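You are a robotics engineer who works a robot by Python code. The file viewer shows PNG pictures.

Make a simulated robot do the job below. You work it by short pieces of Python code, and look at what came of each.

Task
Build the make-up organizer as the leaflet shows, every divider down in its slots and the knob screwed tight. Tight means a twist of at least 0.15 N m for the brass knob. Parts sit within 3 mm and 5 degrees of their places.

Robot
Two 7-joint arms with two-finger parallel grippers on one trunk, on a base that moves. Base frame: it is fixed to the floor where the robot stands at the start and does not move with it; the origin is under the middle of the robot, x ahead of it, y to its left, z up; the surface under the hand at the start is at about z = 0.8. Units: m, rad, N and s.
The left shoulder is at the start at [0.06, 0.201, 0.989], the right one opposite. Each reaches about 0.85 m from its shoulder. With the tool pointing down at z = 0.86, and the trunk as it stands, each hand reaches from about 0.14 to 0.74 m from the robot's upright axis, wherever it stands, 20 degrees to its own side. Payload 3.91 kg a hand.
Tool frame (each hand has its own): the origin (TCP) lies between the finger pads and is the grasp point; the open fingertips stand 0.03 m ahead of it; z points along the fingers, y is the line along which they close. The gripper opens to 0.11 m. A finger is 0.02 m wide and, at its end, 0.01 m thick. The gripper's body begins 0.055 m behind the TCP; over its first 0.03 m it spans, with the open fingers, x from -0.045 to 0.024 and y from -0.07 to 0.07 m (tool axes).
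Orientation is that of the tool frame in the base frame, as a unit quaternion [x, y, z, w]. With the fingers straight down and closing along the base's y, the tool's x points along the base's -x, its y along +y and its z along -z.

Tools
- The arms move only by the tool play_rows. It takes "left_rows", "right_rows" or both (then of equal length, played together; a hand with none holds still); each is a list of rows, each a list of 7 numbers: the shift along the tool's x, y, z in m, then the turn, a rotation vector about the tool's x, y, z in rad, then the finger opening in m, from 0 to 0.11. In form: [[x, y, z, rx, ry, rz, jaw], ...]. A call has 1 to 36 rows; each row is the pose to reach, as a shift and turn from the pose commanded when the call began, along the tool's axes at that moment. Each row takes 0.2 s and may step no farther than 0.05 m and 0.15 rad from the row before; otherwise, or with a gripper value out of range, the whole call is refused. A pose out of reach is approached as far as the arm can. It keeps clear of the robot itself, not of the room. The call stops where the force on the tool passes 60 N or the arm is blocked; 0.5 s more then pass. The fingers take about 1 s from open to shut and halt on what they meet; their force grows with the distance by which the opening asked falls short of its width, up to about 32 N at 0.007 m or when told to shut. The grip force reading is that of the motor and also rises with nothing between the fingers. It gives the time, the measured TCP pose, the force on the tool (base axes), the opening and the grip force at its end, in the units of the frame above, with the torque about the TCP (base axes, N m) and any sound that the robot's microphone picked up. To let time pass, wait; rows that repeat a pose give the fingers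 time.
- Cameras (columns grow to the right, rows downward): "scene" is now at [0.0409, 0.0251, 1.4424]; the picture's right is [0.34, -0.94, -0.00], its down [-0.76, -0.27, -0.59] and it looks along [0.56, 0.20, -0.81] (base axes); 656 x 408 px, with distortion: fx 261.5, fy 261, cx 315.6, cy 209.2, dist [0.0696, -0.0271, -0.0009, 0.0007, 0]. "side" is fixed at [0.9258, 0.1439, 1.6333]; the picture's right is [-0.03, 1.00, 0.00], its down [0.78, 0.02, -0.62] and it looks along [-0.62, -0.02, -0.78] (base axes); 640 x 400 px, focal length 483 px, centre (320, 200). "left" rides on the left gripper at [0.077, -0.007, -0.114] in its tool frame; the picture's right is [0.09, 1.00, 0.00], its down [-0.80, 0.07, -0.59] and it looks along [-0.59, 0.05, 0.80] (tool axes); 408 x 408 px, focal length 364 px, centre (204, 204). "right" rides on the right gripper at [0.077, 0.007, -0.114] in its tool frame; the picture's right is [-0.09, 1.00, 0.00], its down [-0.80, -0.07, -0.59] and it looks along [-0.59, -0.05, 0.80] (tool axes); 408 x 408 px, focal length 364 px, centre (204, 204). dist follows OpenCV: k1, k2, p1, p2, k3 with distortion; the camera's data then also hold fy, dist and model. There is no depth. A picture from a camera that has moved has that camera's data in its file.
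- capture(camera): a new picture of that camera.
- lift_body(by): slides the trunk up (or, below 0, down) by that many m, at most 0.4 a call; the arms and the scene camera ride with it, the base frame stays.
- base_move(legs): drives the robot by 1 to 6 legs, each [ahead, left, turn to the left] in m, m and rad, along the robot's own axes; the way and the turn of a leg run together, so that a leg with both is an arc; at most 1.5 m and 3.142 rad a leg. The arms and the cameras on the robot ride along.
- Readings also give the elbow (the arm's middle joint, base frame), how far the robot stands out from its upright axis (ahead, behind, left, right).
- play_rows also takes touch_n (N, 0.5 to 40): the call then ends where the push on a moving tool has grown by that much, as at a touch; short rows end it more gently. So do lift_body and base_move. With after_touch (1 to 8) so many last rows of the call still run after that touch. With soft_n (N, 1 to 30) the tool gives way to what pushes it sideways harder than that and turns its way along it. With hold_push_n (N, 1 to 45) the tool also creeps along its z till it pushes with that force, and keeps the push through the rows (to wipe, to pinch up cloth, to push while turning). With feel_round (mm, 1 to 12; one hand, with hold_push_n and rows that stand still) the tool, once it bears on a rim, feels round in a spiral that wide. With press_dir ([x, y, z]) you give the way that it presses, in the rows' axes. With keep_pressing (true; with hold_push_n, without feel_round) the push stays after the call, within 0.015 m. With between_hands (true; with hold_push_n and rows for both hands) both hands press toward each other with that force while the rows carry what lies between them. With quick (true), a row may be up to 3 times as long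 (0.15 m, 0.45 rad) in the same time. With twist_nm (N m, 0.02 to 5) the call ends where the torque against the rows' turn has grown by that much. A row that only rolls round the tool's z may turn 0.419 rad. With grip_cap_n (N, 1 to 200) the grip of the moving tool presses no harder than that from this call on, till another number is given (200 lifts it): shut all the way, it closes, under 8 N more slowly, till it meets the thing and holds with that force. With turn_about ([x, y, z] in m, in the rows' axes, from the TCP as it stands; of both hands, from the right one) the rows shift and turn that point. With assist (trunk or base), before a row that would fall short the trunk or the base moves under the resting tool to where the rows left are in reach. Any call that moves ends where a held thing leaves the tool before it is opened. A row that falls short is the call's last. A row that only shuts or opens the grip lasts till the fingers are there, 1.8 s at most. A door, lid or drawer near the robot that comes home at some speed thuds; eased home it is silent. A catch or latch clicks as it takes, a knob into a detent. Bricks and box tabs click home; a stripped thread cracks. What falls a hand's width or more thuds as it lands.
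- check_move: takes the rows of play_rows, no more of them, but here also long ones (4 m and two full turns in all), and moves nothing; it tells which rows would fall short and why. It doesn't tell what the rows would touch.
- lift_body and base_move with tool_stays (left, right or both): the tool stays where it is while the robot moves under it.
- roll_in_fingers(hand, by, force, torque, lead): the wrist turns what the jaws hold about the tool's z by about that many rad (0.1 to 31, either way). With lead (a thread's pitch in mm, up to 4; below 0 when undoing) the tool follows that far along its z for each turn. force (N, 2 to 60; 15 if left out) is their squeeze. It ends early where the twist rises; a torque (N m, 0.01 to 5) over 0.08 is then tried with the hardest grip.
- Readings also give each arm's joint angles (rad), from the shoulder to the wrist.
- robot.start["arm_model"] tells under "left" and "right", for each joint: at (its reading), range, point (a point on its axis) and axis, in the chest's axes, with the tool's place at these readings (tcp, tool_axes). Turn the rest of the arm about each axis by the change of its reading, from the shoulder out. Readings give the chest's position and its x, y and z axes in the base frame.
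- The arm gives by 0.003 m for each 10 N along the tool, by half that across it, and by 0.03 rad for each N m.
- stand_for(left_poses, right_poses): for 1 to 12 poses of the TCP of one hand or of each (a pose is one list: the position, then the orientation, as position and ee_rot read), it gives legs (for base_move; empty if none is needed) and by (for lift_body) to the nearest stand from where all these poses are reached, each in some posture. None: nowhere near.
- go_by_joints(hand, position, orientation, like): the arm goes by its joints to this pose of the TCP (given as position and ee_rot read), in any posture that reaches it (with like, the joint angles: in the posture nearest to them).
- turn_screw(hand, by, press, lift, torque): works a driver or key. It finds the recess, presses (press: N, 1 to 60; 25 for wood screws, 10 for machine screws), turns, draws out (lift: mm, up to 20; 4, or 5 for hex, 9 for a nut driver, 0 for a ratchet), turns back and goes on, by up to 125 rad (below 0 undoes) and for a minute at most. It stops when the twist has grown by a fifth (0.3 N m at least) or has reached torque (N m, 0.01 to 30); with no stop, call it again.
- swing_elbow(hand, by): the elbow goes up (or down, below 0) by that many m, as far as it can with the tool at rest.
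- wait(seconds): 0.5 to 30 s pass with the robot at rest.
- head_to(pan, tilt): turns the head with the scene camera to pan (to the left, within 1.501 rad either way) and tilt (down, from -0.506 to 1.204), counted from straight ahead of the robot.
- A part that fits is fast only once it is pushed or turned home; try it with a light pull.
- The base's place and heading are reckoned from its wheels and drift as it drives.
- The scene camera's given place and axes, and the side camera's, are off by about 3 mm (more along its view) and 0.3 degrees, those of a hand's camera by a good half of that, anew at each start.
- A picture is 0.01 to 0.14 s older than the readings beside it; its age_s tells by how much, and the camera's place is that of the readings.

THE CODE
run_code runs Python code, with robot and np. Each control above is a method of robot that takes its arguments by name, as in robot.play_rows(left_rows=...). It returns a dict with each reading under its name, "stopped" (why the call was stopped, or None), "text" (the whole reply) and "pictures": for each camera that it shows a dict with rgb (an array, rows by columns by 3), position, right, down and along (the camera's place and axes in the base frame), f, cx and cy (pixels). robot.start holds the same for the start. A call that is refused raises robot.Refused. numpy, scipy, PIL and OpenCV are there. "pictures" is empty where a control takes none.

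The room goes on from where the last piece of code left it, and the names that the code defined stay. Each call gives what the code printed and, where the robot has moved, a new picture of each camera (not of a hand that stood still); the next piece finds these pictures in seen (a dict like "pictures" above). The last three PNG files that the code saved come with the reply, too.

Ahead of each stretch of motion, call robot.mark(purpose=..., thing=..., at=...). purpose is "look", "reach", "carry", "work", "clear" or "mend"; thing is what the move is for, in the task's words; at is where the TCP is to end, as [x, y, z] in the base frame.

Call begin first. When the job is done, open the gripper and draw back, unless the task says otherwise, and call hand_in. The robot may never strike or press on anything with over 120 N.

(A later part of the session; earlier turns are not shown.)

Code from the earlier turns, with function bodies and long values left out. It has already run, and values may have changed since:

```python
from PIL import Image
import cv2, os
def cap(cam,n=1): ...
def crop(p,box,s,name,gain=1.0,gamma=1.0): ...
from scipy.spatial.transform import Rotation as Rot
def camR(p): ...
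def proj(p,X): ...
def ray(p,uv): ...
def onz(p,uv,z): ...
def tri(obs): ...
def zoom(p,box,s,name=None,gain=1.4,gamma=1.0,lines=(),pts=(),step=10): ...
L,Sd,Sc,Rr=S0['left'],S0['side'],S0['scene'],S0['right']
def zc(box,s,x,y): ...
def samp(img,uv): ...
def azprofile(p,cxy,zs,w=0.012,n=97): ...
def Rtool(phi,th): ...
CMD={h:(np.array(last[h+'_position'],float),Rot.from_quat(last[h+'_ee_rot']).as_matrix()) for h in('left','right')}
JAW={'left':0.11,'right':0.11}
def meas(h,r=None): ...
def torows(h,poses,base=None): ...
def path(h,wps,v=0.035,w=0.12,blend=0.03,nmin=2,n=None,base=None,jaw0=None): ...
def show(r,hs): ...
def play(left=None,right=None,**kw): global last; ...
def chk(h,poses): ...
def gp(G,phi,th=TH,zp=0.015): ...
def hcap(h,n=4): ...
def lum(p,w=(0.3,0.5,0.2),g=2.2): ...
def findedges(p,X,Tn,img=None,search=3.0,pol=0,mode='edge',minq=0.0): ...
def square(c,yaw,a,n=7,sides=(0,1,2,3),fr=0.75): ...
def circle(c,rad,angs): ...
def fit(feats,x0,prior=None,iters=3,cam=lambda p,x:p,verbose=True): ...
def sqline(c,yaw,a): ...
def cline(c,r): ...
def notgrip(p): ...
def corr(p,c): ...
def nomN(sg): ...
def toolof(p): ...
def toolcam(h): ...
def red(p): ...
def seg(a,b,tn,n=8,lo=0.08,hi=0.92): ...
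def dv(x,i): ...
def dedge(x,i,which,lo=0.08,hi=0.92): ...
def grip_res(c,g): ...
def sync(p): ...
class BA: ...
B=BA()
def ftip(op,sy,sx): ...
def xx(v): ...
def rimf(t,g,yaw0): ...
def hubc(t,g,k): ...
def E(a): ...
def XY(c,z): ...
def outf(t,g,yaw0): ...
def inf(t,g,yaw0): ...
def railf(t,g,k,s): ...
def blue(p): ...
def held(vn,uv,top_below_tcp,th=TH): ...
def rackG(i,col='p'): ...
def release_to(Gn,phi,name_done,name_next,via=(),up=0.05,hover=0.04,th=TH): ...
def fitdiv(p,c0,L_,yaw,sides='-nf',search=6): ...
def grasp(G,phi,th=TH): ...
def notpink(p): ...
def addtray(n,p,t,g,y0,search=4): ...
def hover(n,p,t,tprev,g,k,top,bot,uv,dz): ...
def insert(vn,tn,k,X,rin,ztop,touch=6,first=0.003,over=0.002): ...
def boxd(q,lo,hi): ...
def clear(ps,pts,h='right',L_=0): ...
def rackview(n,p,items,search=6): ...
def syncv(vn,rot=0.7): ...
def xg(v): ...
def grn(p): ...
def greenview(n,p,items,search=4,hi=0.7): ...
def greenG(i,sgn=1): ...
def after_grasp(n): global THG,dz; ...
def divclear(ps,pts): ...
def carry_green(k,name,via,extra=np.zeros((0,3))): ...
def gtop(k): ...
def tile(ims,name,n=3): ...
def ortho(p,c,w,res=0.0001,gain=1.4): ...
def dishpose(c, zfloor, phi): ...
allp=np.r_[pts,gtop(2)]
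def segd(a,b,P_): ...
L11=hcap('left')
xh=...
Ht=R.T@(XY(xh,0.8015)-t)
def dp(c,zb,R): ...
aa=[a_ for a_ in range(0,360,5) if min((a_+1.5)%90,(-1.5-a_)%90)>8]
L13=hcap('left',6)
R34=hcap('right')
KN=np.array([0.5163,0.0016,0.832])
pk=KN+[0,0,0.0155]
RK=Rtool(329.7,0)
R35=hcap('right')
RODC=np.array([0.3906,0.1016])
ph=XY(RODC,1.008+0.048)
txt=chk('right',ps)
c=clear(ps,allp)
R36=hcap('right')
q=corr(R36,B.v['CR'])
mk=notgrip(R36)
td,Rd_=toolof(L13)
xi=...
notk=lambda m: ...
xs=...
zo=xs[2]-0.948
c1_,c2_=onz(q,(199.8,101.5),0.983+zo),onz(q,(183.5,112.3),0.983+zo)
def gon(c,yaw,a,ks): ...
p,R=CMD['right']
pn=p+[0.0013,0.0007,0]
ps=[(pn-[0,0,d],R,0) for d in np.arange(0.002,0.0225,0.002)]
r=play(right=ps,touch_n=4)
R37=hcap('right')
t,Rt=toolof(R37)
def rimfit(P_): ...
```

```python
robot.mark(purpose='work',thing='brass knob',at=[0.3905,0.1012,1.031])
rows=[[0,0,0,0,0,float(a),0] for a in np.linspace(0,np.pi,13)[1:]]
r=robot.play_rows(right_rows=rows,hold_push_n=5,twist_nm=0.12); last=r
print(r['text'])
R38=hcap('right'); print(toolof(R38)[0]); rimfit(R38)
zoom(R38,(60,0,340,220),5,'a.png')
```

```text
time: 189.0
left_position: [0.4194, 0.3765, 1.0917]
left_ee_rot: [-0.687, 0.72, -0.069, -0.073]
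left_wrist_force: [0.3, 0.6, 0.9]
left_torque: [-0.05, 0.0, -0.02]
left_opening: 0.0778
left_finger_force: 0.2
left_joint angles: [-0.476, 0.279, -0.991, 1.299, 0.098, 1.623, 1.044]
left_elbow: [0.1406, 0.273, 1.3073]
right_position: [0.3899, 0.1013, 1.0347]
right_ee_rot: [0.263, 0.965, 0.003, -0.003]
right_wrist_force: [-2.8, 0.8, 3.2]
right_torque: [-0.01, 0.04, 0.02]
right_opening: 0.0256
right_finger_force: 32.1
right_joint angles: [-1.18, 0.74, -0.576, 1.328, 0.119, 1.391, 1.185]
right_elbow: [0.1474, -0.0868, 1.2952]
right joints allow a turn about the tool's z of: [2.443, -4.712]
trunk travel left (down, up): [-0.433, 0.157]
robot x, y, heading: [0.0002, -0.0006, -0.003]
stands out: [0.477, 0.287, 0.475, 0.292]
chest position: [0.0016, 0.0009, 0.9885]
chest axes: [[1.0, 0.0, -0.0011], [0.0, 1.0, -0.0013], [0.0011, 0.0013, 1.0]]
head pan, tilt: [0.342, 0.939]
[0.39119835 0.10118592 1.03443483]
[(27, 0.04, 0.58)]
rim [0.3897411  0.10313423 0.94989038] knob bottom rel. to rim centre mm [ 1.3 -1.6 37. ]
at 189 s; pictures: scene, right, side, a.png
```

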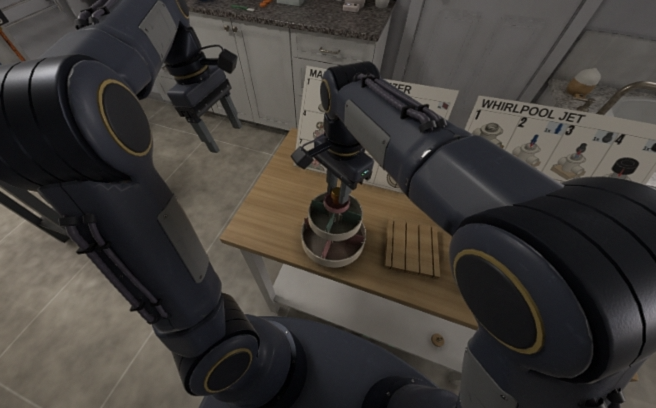

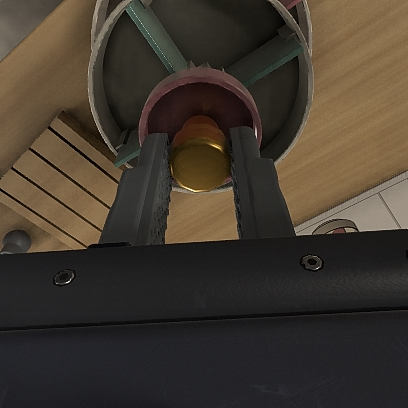

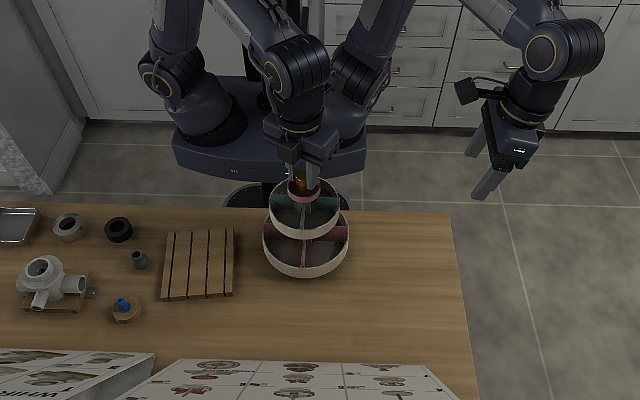

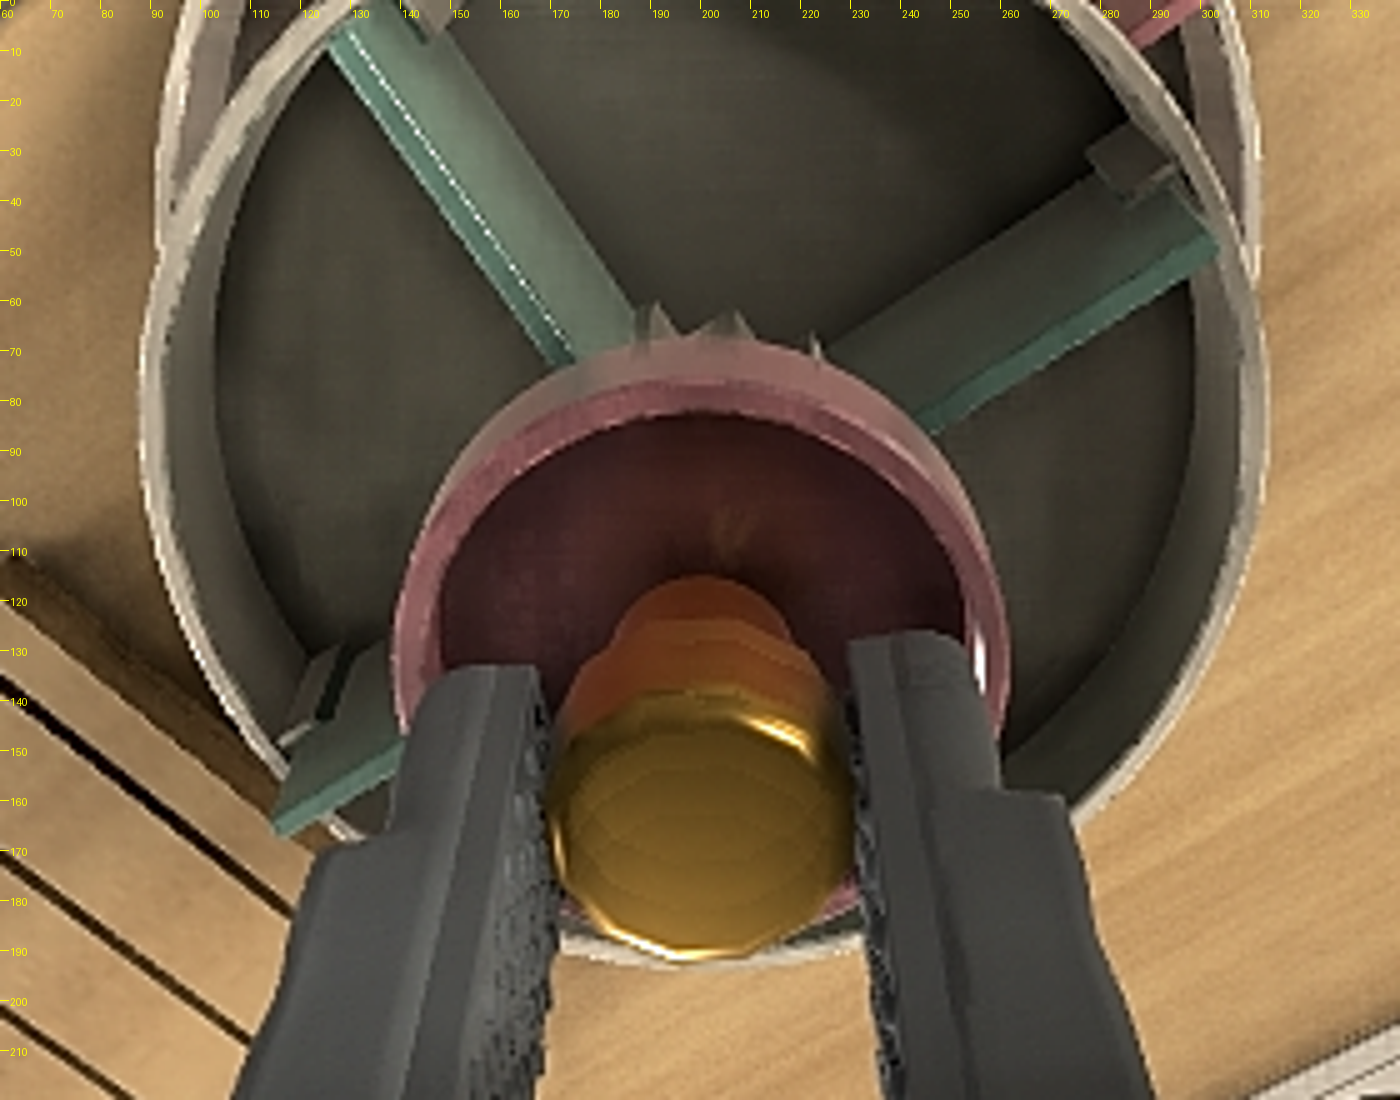

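```python
Rm=meas('right')[1]; sh=Rm.T@np.array([-0.0006,0.00015,0])
rows=[[float(sh[0]),float(sh[1]),0,0,0,float(a),0] for a in np.linspace(0,np.pi/2,7)[1:]]
r=robot.play_rows(right_rows=rows,hold_push_n=4,twist_nm=0.12); last=r
def brief(r): print('\n'.join(l for l in r['text'].split('\n') if not l.startswith(('left','chest','head','stands','robot x','trunk'))))
brief(r)
R39=hcap('right'); print(toolof(R39)[0]); rimfit(R39)
```

```text
time: 190.6
right_position: [0.3906, 0.1005, 1.0342]
right_ee_rot: [0.868, 0.497, 0.003, -0.002]
right_wrist_force: [-1.9, 1.5, 1.1]
right_torque: [-0.03, -0.01, 0.02]
right_opening: 0.0256
right_finger_force: 32.5
right_joint angles: [-1.358, 0.853, -0.93, 1.335, 0.365, 1.428, 2.576]
right_elbow: [0.1142, -0.044, 1.2804]
right joints allow a turn about the tool's z of: [0.873, -6.283]
[0.38968741 0.1004586  1.03318801]
[(26, -0.04, 0.43)]
rim [0.3907894  0.10271326 0.94778746] knob bottom rel. to rim centre mm [-1.  -1.9 37.9]
at 191 s; pictures: scene, right, side
```

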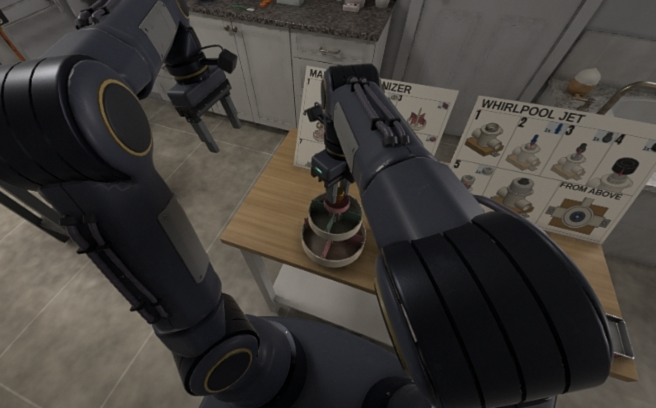

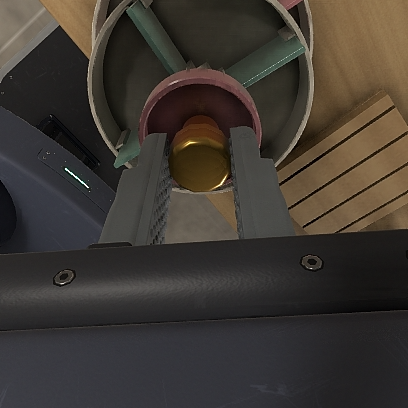

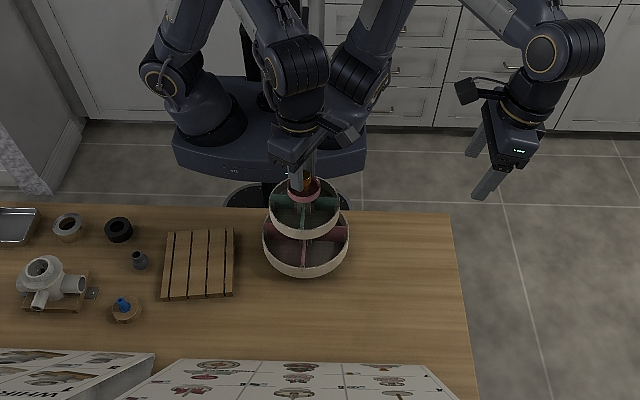

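```python
r=robot.roll_in_fingers(hand='right',by=19.0,force=15,lead=1.0); last=r
brief(r)
R40=hcap('right'); print(toolof(R40)[0]); rimfit(R40)
zoom(R40,(60,0,340,220),5,'a.png'); Sd15=cap('side',3); zoom(Sd15,(255,150,355,285),8,'c.png',gain=1.6)
```

```text
time: 236.7
right_position: [0.3901, 0.1017, 1.0331]
right_ee_rot: [0.906, 0.423, -0.002, -0.001]
right_wrist_force: [0.5, 0.7, -0.3]
right_mean force: [-0.71, -0.18, -0.41]
right_torque: [-0.02, -0.03, 0.03]
right_opening: 0.0409
right_finger_force: 0.0
right_joint angles: [-1.309, 0.819, -0.824, 1.33, 0.284, 1.417, 2.803]
right_elbow: [0.1244, -0.0598, 1.2893]
fingers rolled: 19.007
strokes: 7
[0.38988999 0.10049687 1.03285333]
[(22, -0.04, 0.41)]
rim [0.39111691 0.10187324 0.94873417] knob bottom rel. to rim centre mm [-1.4 -1.5 36.6]
at 237 s; pictures: scene, right, side, a.png, c.png
```

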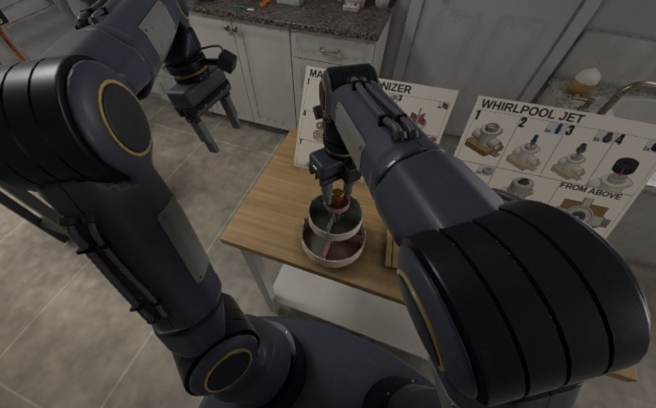

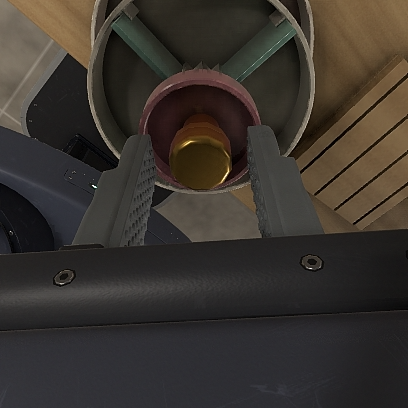

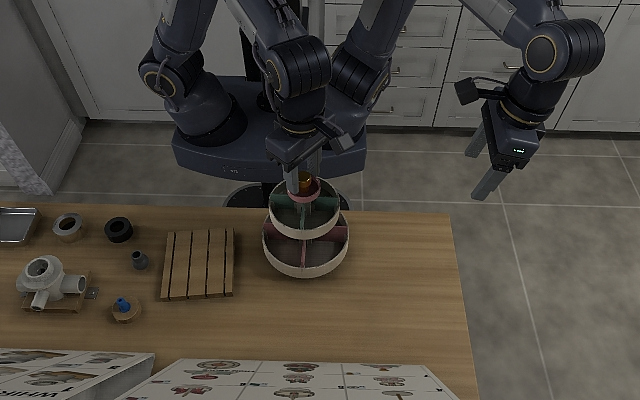

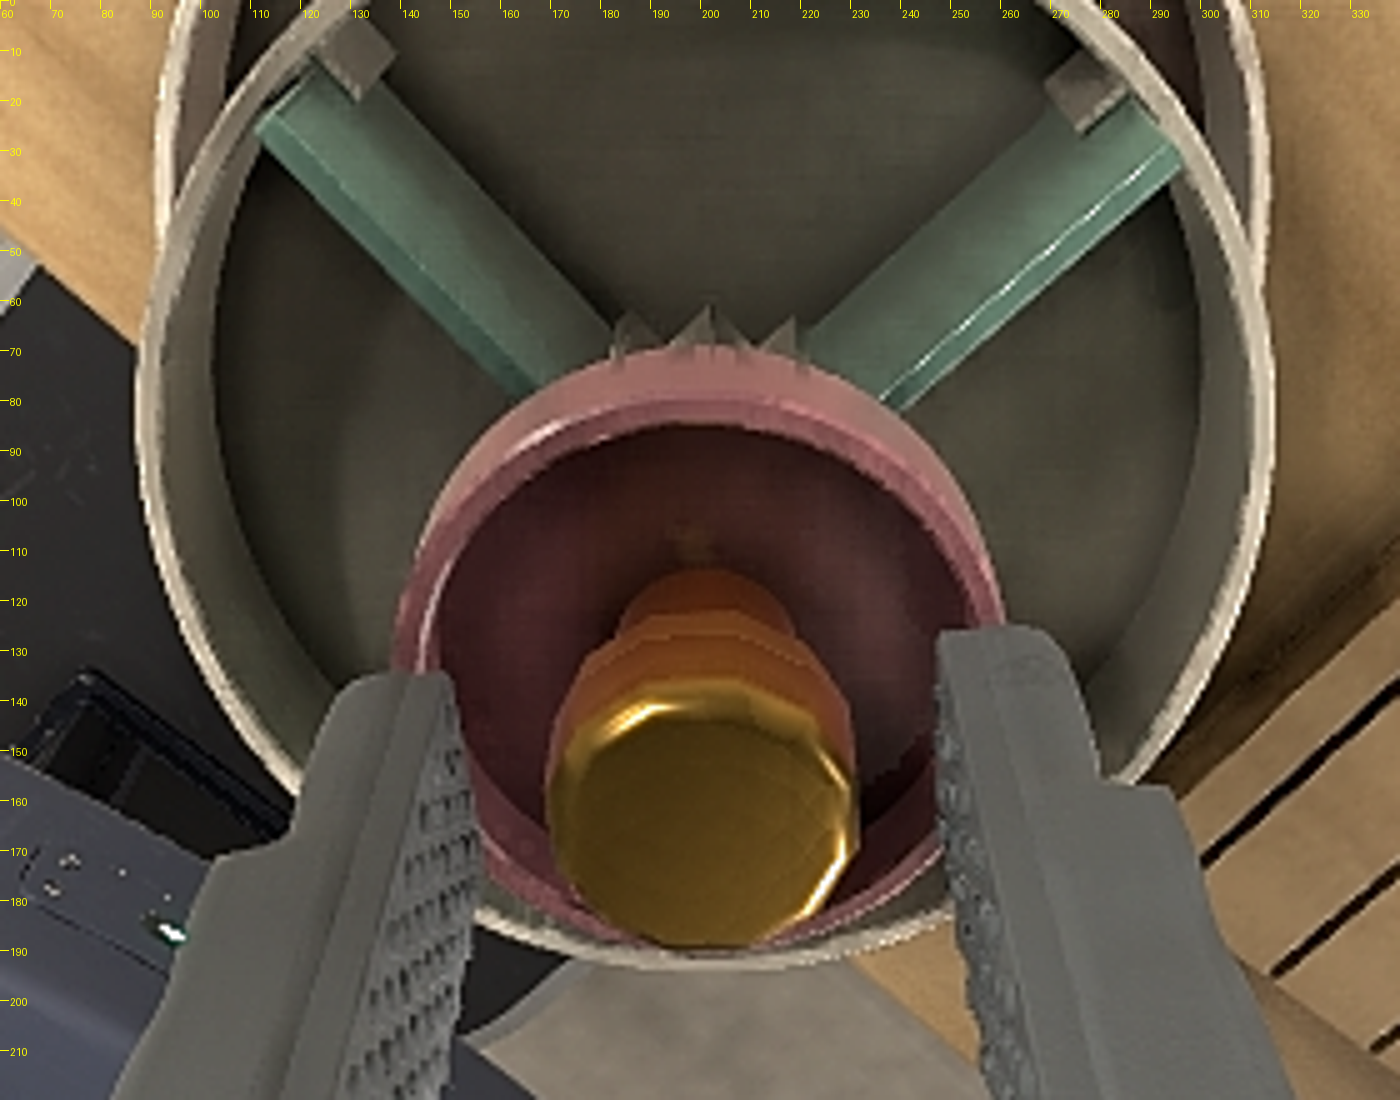

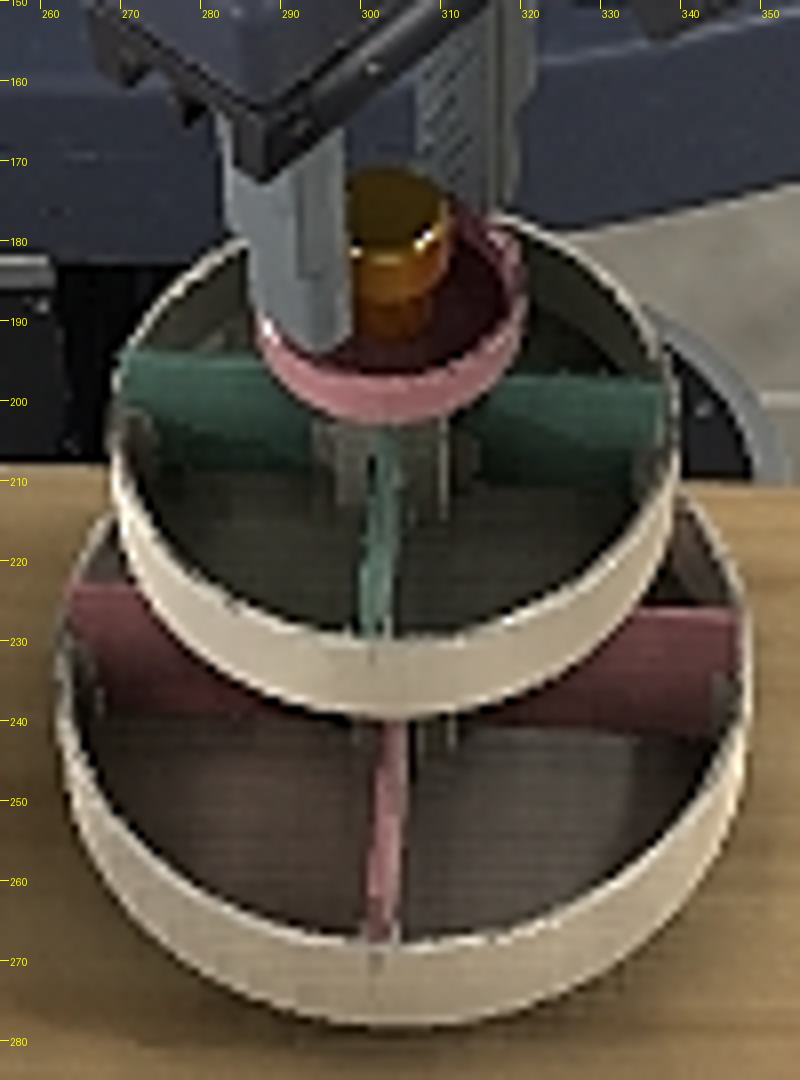

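```python
r=robot.roll_in_fingers(hand='right',by=9.0,force=15,lead=1.0); last=r
brief(r); print({k:v for k,v in r.items() if k not in('pictures','text') and not k.startswith(('left','right','chest'))})
R41=hcap('right'); print(toolof(R41)[0]); rimfit(R41)
zoom(R41,(60,0,340,220),5,'a.png'); Sd16=cap('side',3); zoom(Sd16,(255,150,355,285),8,'c.png',gain=1.6)
```

```text
time: 263.2
right_position: [0.3905, 0.1022, 1.0335]
right_ee_rot: [-0.289, 0.957, -0.001, -0.005]
right_wrist_force: [0.1, -0.3, -0.5]
right_mean force: [-0.58, 0.3, -0.38]
right_torque: [-0.01, -0.03, -0.02]
right_opening: 0.0409
right_finger_force: 0.0
right_joint angles: [-0.876, 0.684, -0.054, 1.319, -0.199, 1.414, 0.302]
right_elbow: [0.1969, -0.1373, 1.2913]
fingers rolled: 3.421
strokes: 5
stopped: it turns too hard, or the strokes slip, at about 0.34 N m
{'stopped': 'it turns too hard, or the strokes slip, at about 0.34 N m', 'time': 263.2, 'trunk travel left (down, up)': [-0.433, 0.157], 'robot x, y, heading': [0.0002, -0.0006, -0.003], 'stands out': [0.477, 0.287, 0.475, 0.298], 'head pan, tilt': [0.342, 0.939], 'fingers rolled': 3.421, 'strokes': 5}
[0.39079147 0.10169672 1.03310301]
[(24, -0.05, 0.49)]
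rim [0.38846874 0.10030577 0.94792176] knob bottom rel. to rim centre mm [ 1.9  1.2 37.7]
at 263 s; pictures: scene, right, side, a.png, c.png
```

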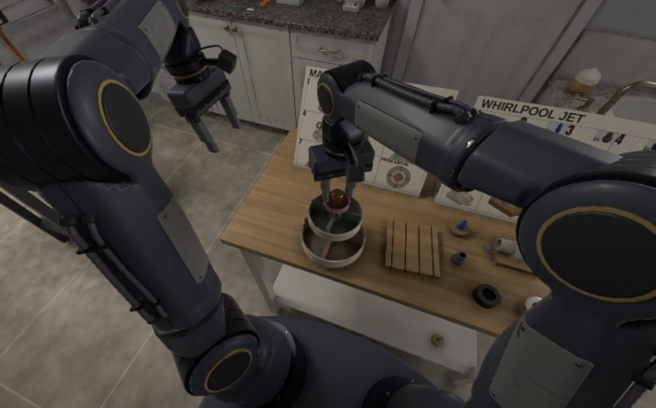

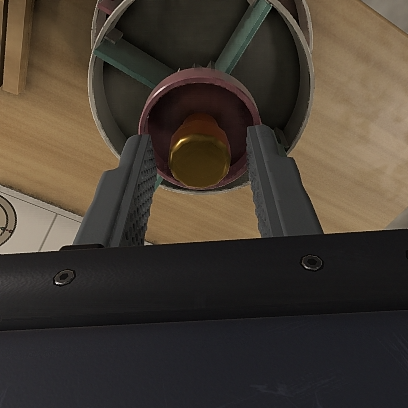

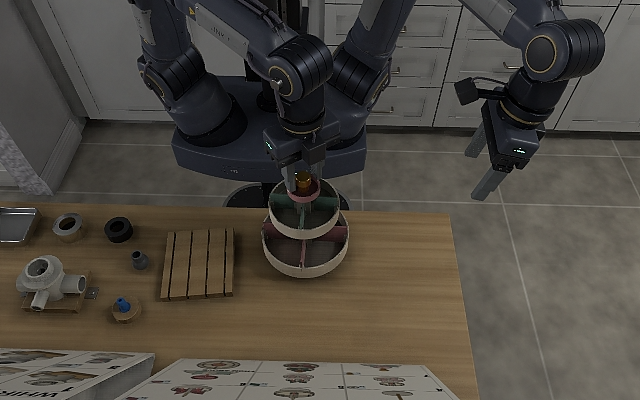

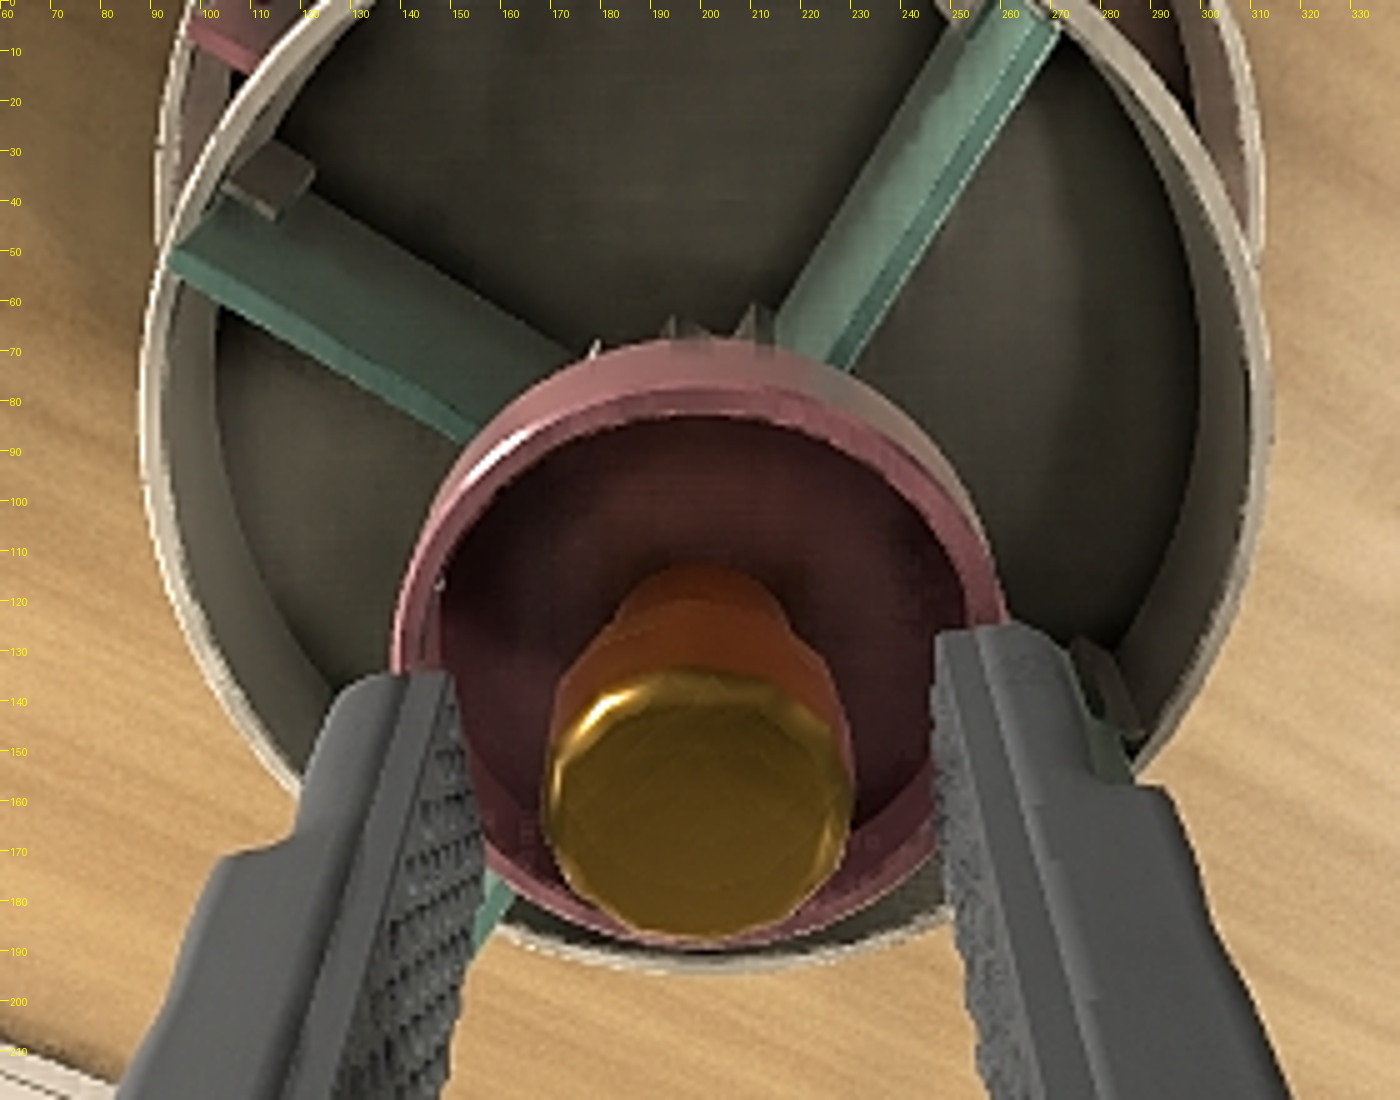

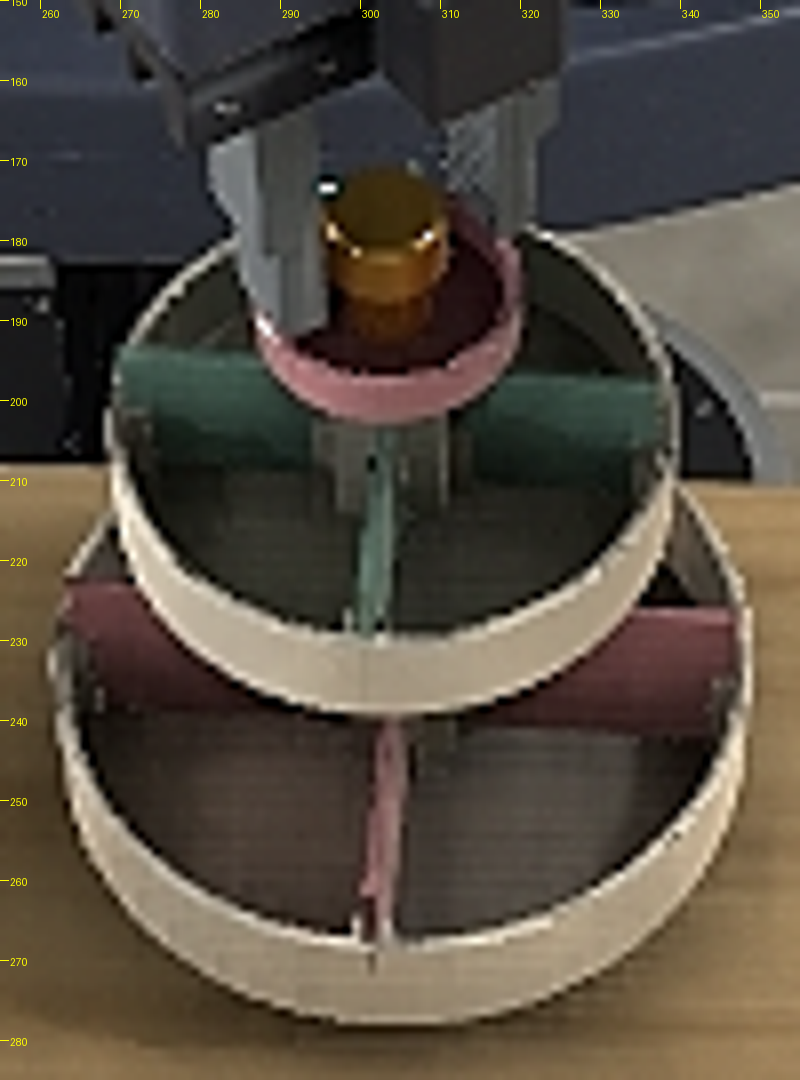

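```python
CMD['right']=meas('right'); JAW['right']=0.041
p,R=CMD['right']; END=np.array([0.40,-0.12,1.11])
robot.mark(purpose='clear',thing='brass knob',at=list(map(float,END)))
ps=path('right',[(p+[0,0,0.06],R,0.06),(END,R,0.08)],v=0.025,blend=0.02)
txt=chk('right',ps); print(txt,[np.round(a[0]-p,3) for a in ps[:4]]); assert 'every row' in txt
play(right=ps)
SdF=cap('side',6); ScF=cap('scene',6)
# side camera offset from the known rim, then expected outlines
c=np.array([0.3905,0.1010,0.0]); 
xs=fit([(SdF,lambda x:circle([x[0],x[1],0.948],0.0623,list(range(-130,131,6))),dict(mode='ridge',search=3))],[0.388,0.1]); print(xs)
c=XY(xs,0); lines=[]
for k in range(4):
    e=E(-2.5+90*k)
    lines+=[[XY(c+0.03*e,0.963),XY(c+0.06*e,0.963)]]
    if k!=2: lines+=[[XY(c+0.06*e,0.875),XY(c+0.081*e,0.875)]]
lines+=[cline(XY(c,1.0152),0.012),cline(XY(c,0.9935),0.0275),cline(XY(c,0.855),0.0834)]
zoom(SdF,(255,160,355,285),9,'a.png',gain=1.6,lines=lines); zoom(ScF,(285,130,430,275),8,'b.png',gain=1.6)
d=np.abs(SdF['rgbf']/SdF['rgbf'][210:360,:140].mean()-Sd['rgbf']/Sd['rgbf'][210:360,:140].mean()).mean(2)
Image.fromarray(np.clip(d*400,0,255).astype(np.uint8)).resize((1280,800)).save('c.png')
```

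```text
every row is in reach [array([-0.   ,  0.   ,  0.008]), array([-0.   ,  0.   ,  0.024]), array([ 0.   , -0.001,  0.047]), array([ 0.001, -0.012,  0.06 ])]
t 266.6 stopped: None []
right [ 0.3987 -0.1211  1.1096] err mm [-1.3 -1.1 -0.4] rot err deg [-0.12 -0.4   0.22] F [-1.0, 0.1, -0.3] T [0.03, 0.05, 0.02] open 0.0809 grip 0.1 q [-0.62, 0.236, -0.138, 1.499, -0.281, 1.581, -0.084]
chest [0.0016, 0.0005, 0.989] [0.0002, -0.0006, -0.003]
[(44, -0.41, 0.39)]
[0.39037592 0.09953638]
at 267 s; pictures: scene, right, side, a.png, b.png, c.png
```

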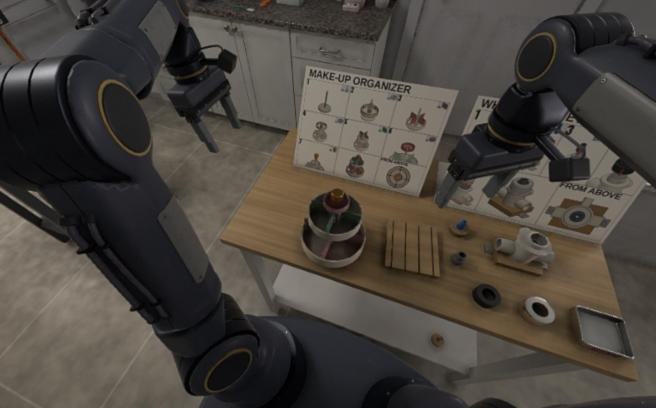

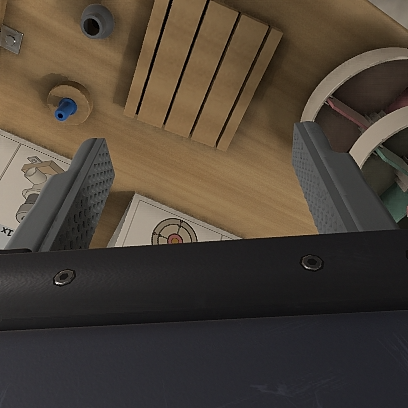

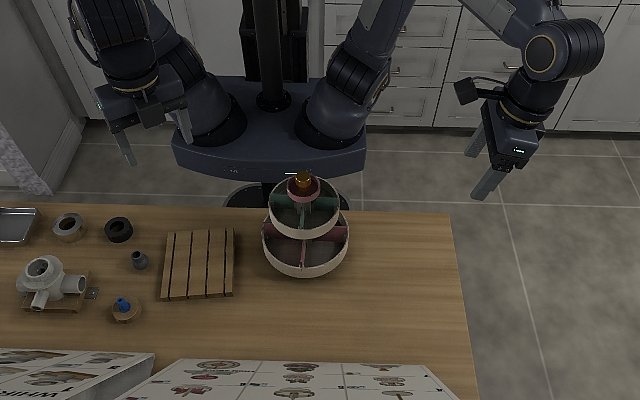

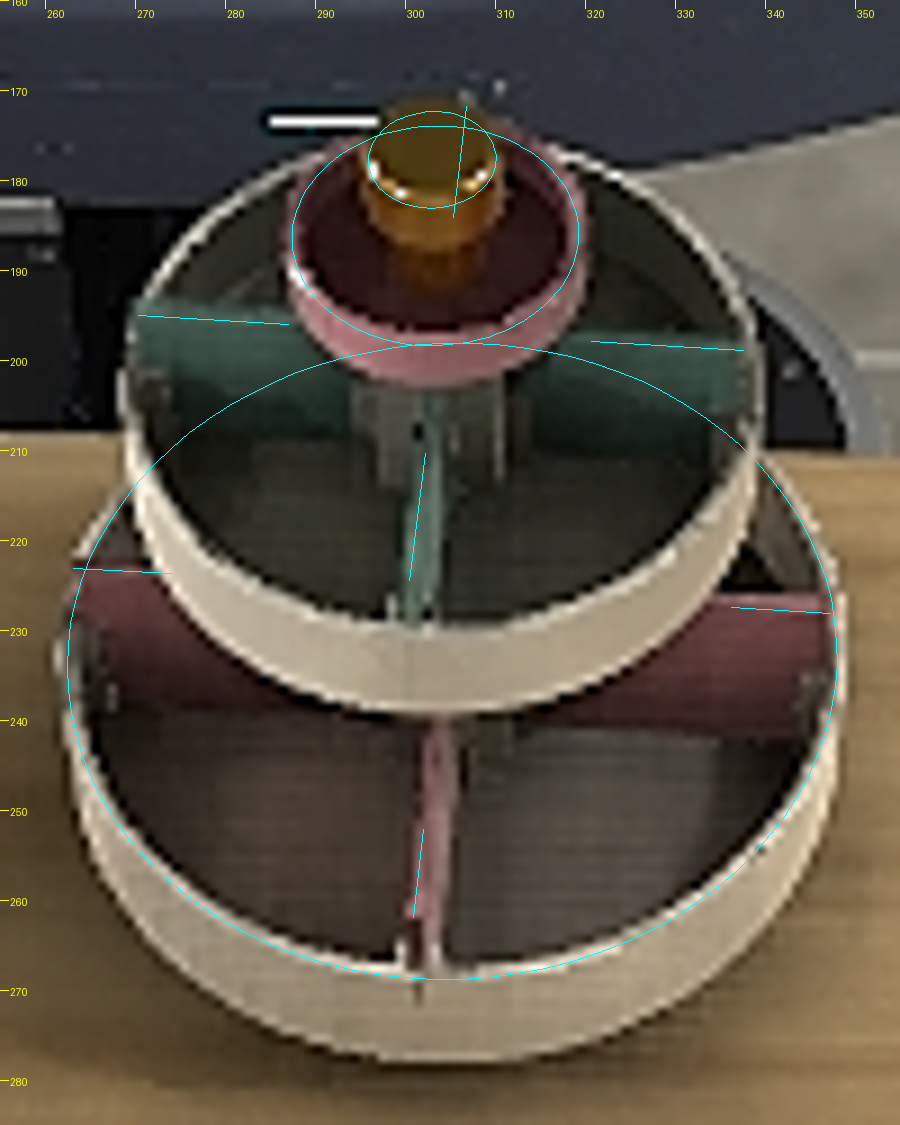

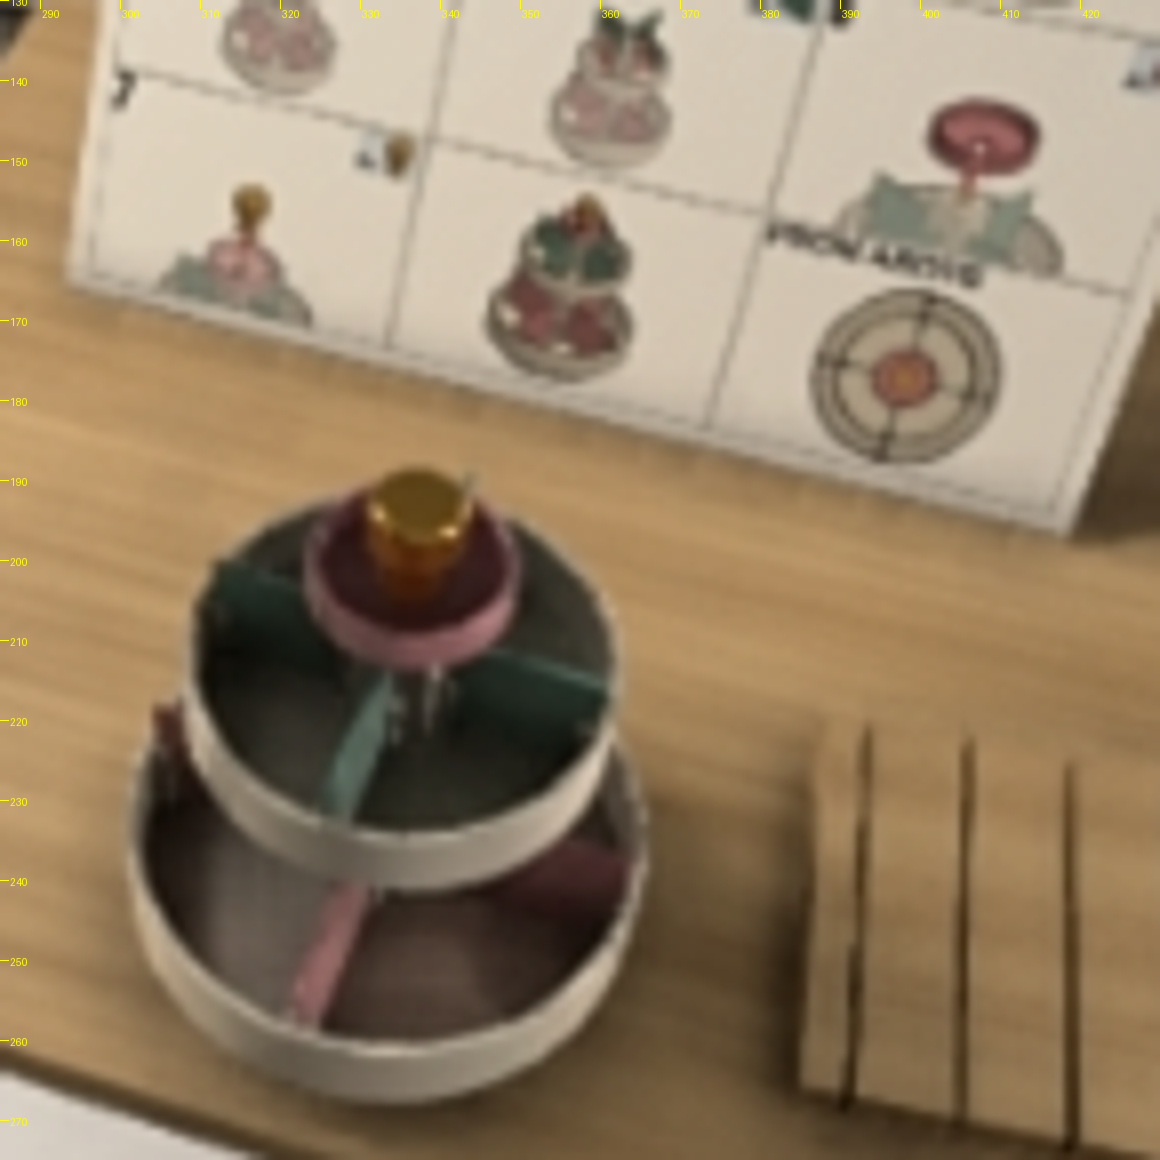

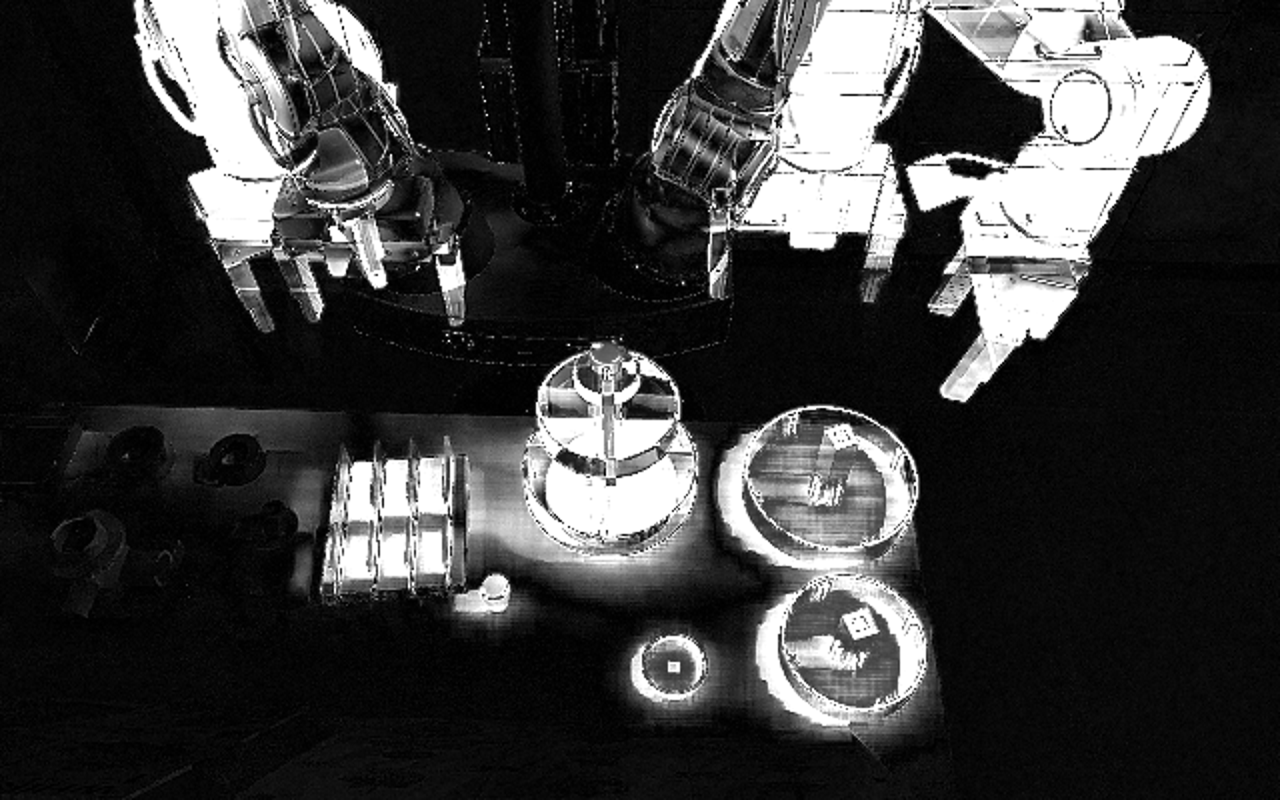

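```python
tile([zoom(robot.start['pictures']['scene'],(370,190,650,400),3,step=50),zoom(ScF,(370,190,650,400),3,step=50)],'a.png',2)
```

```text
at 267 s; pictures: a.png
```

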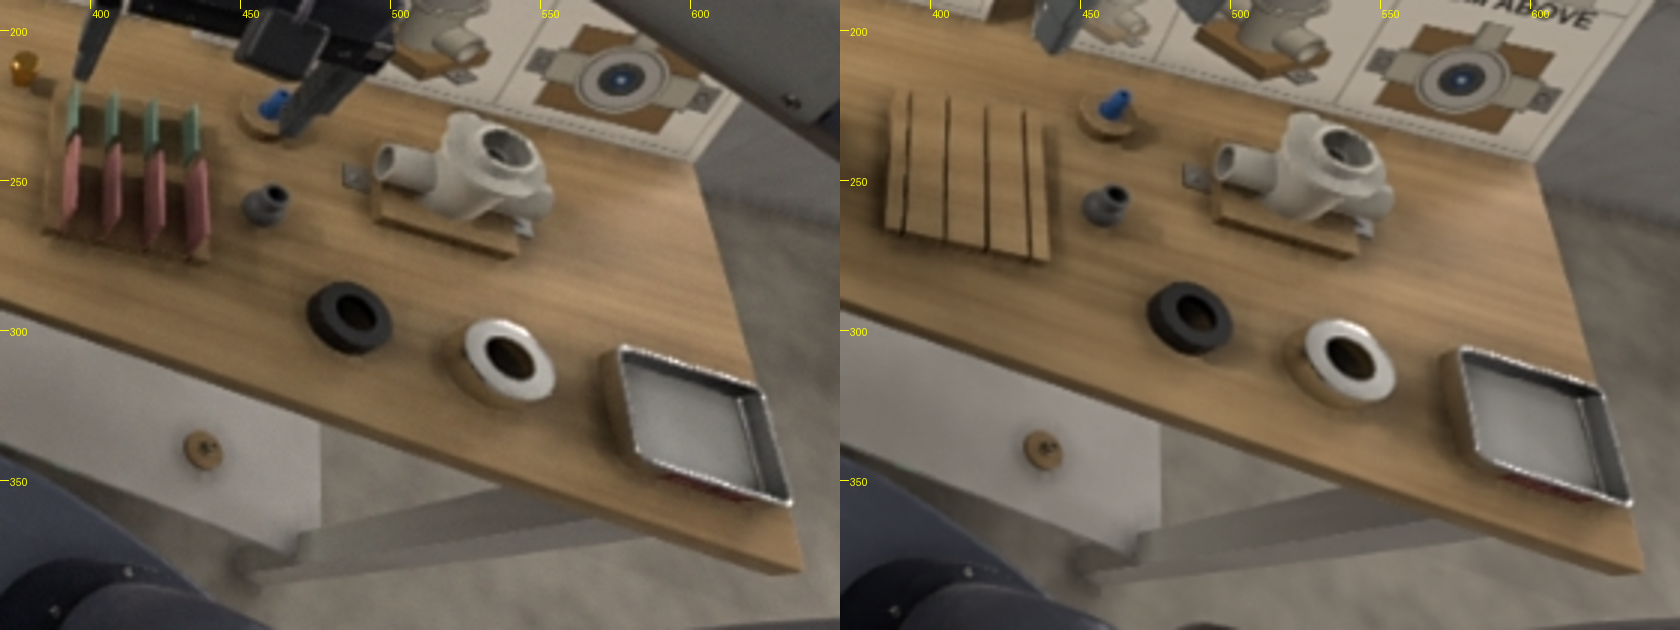

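Request:
hand_in()

```text
Handed in.
```

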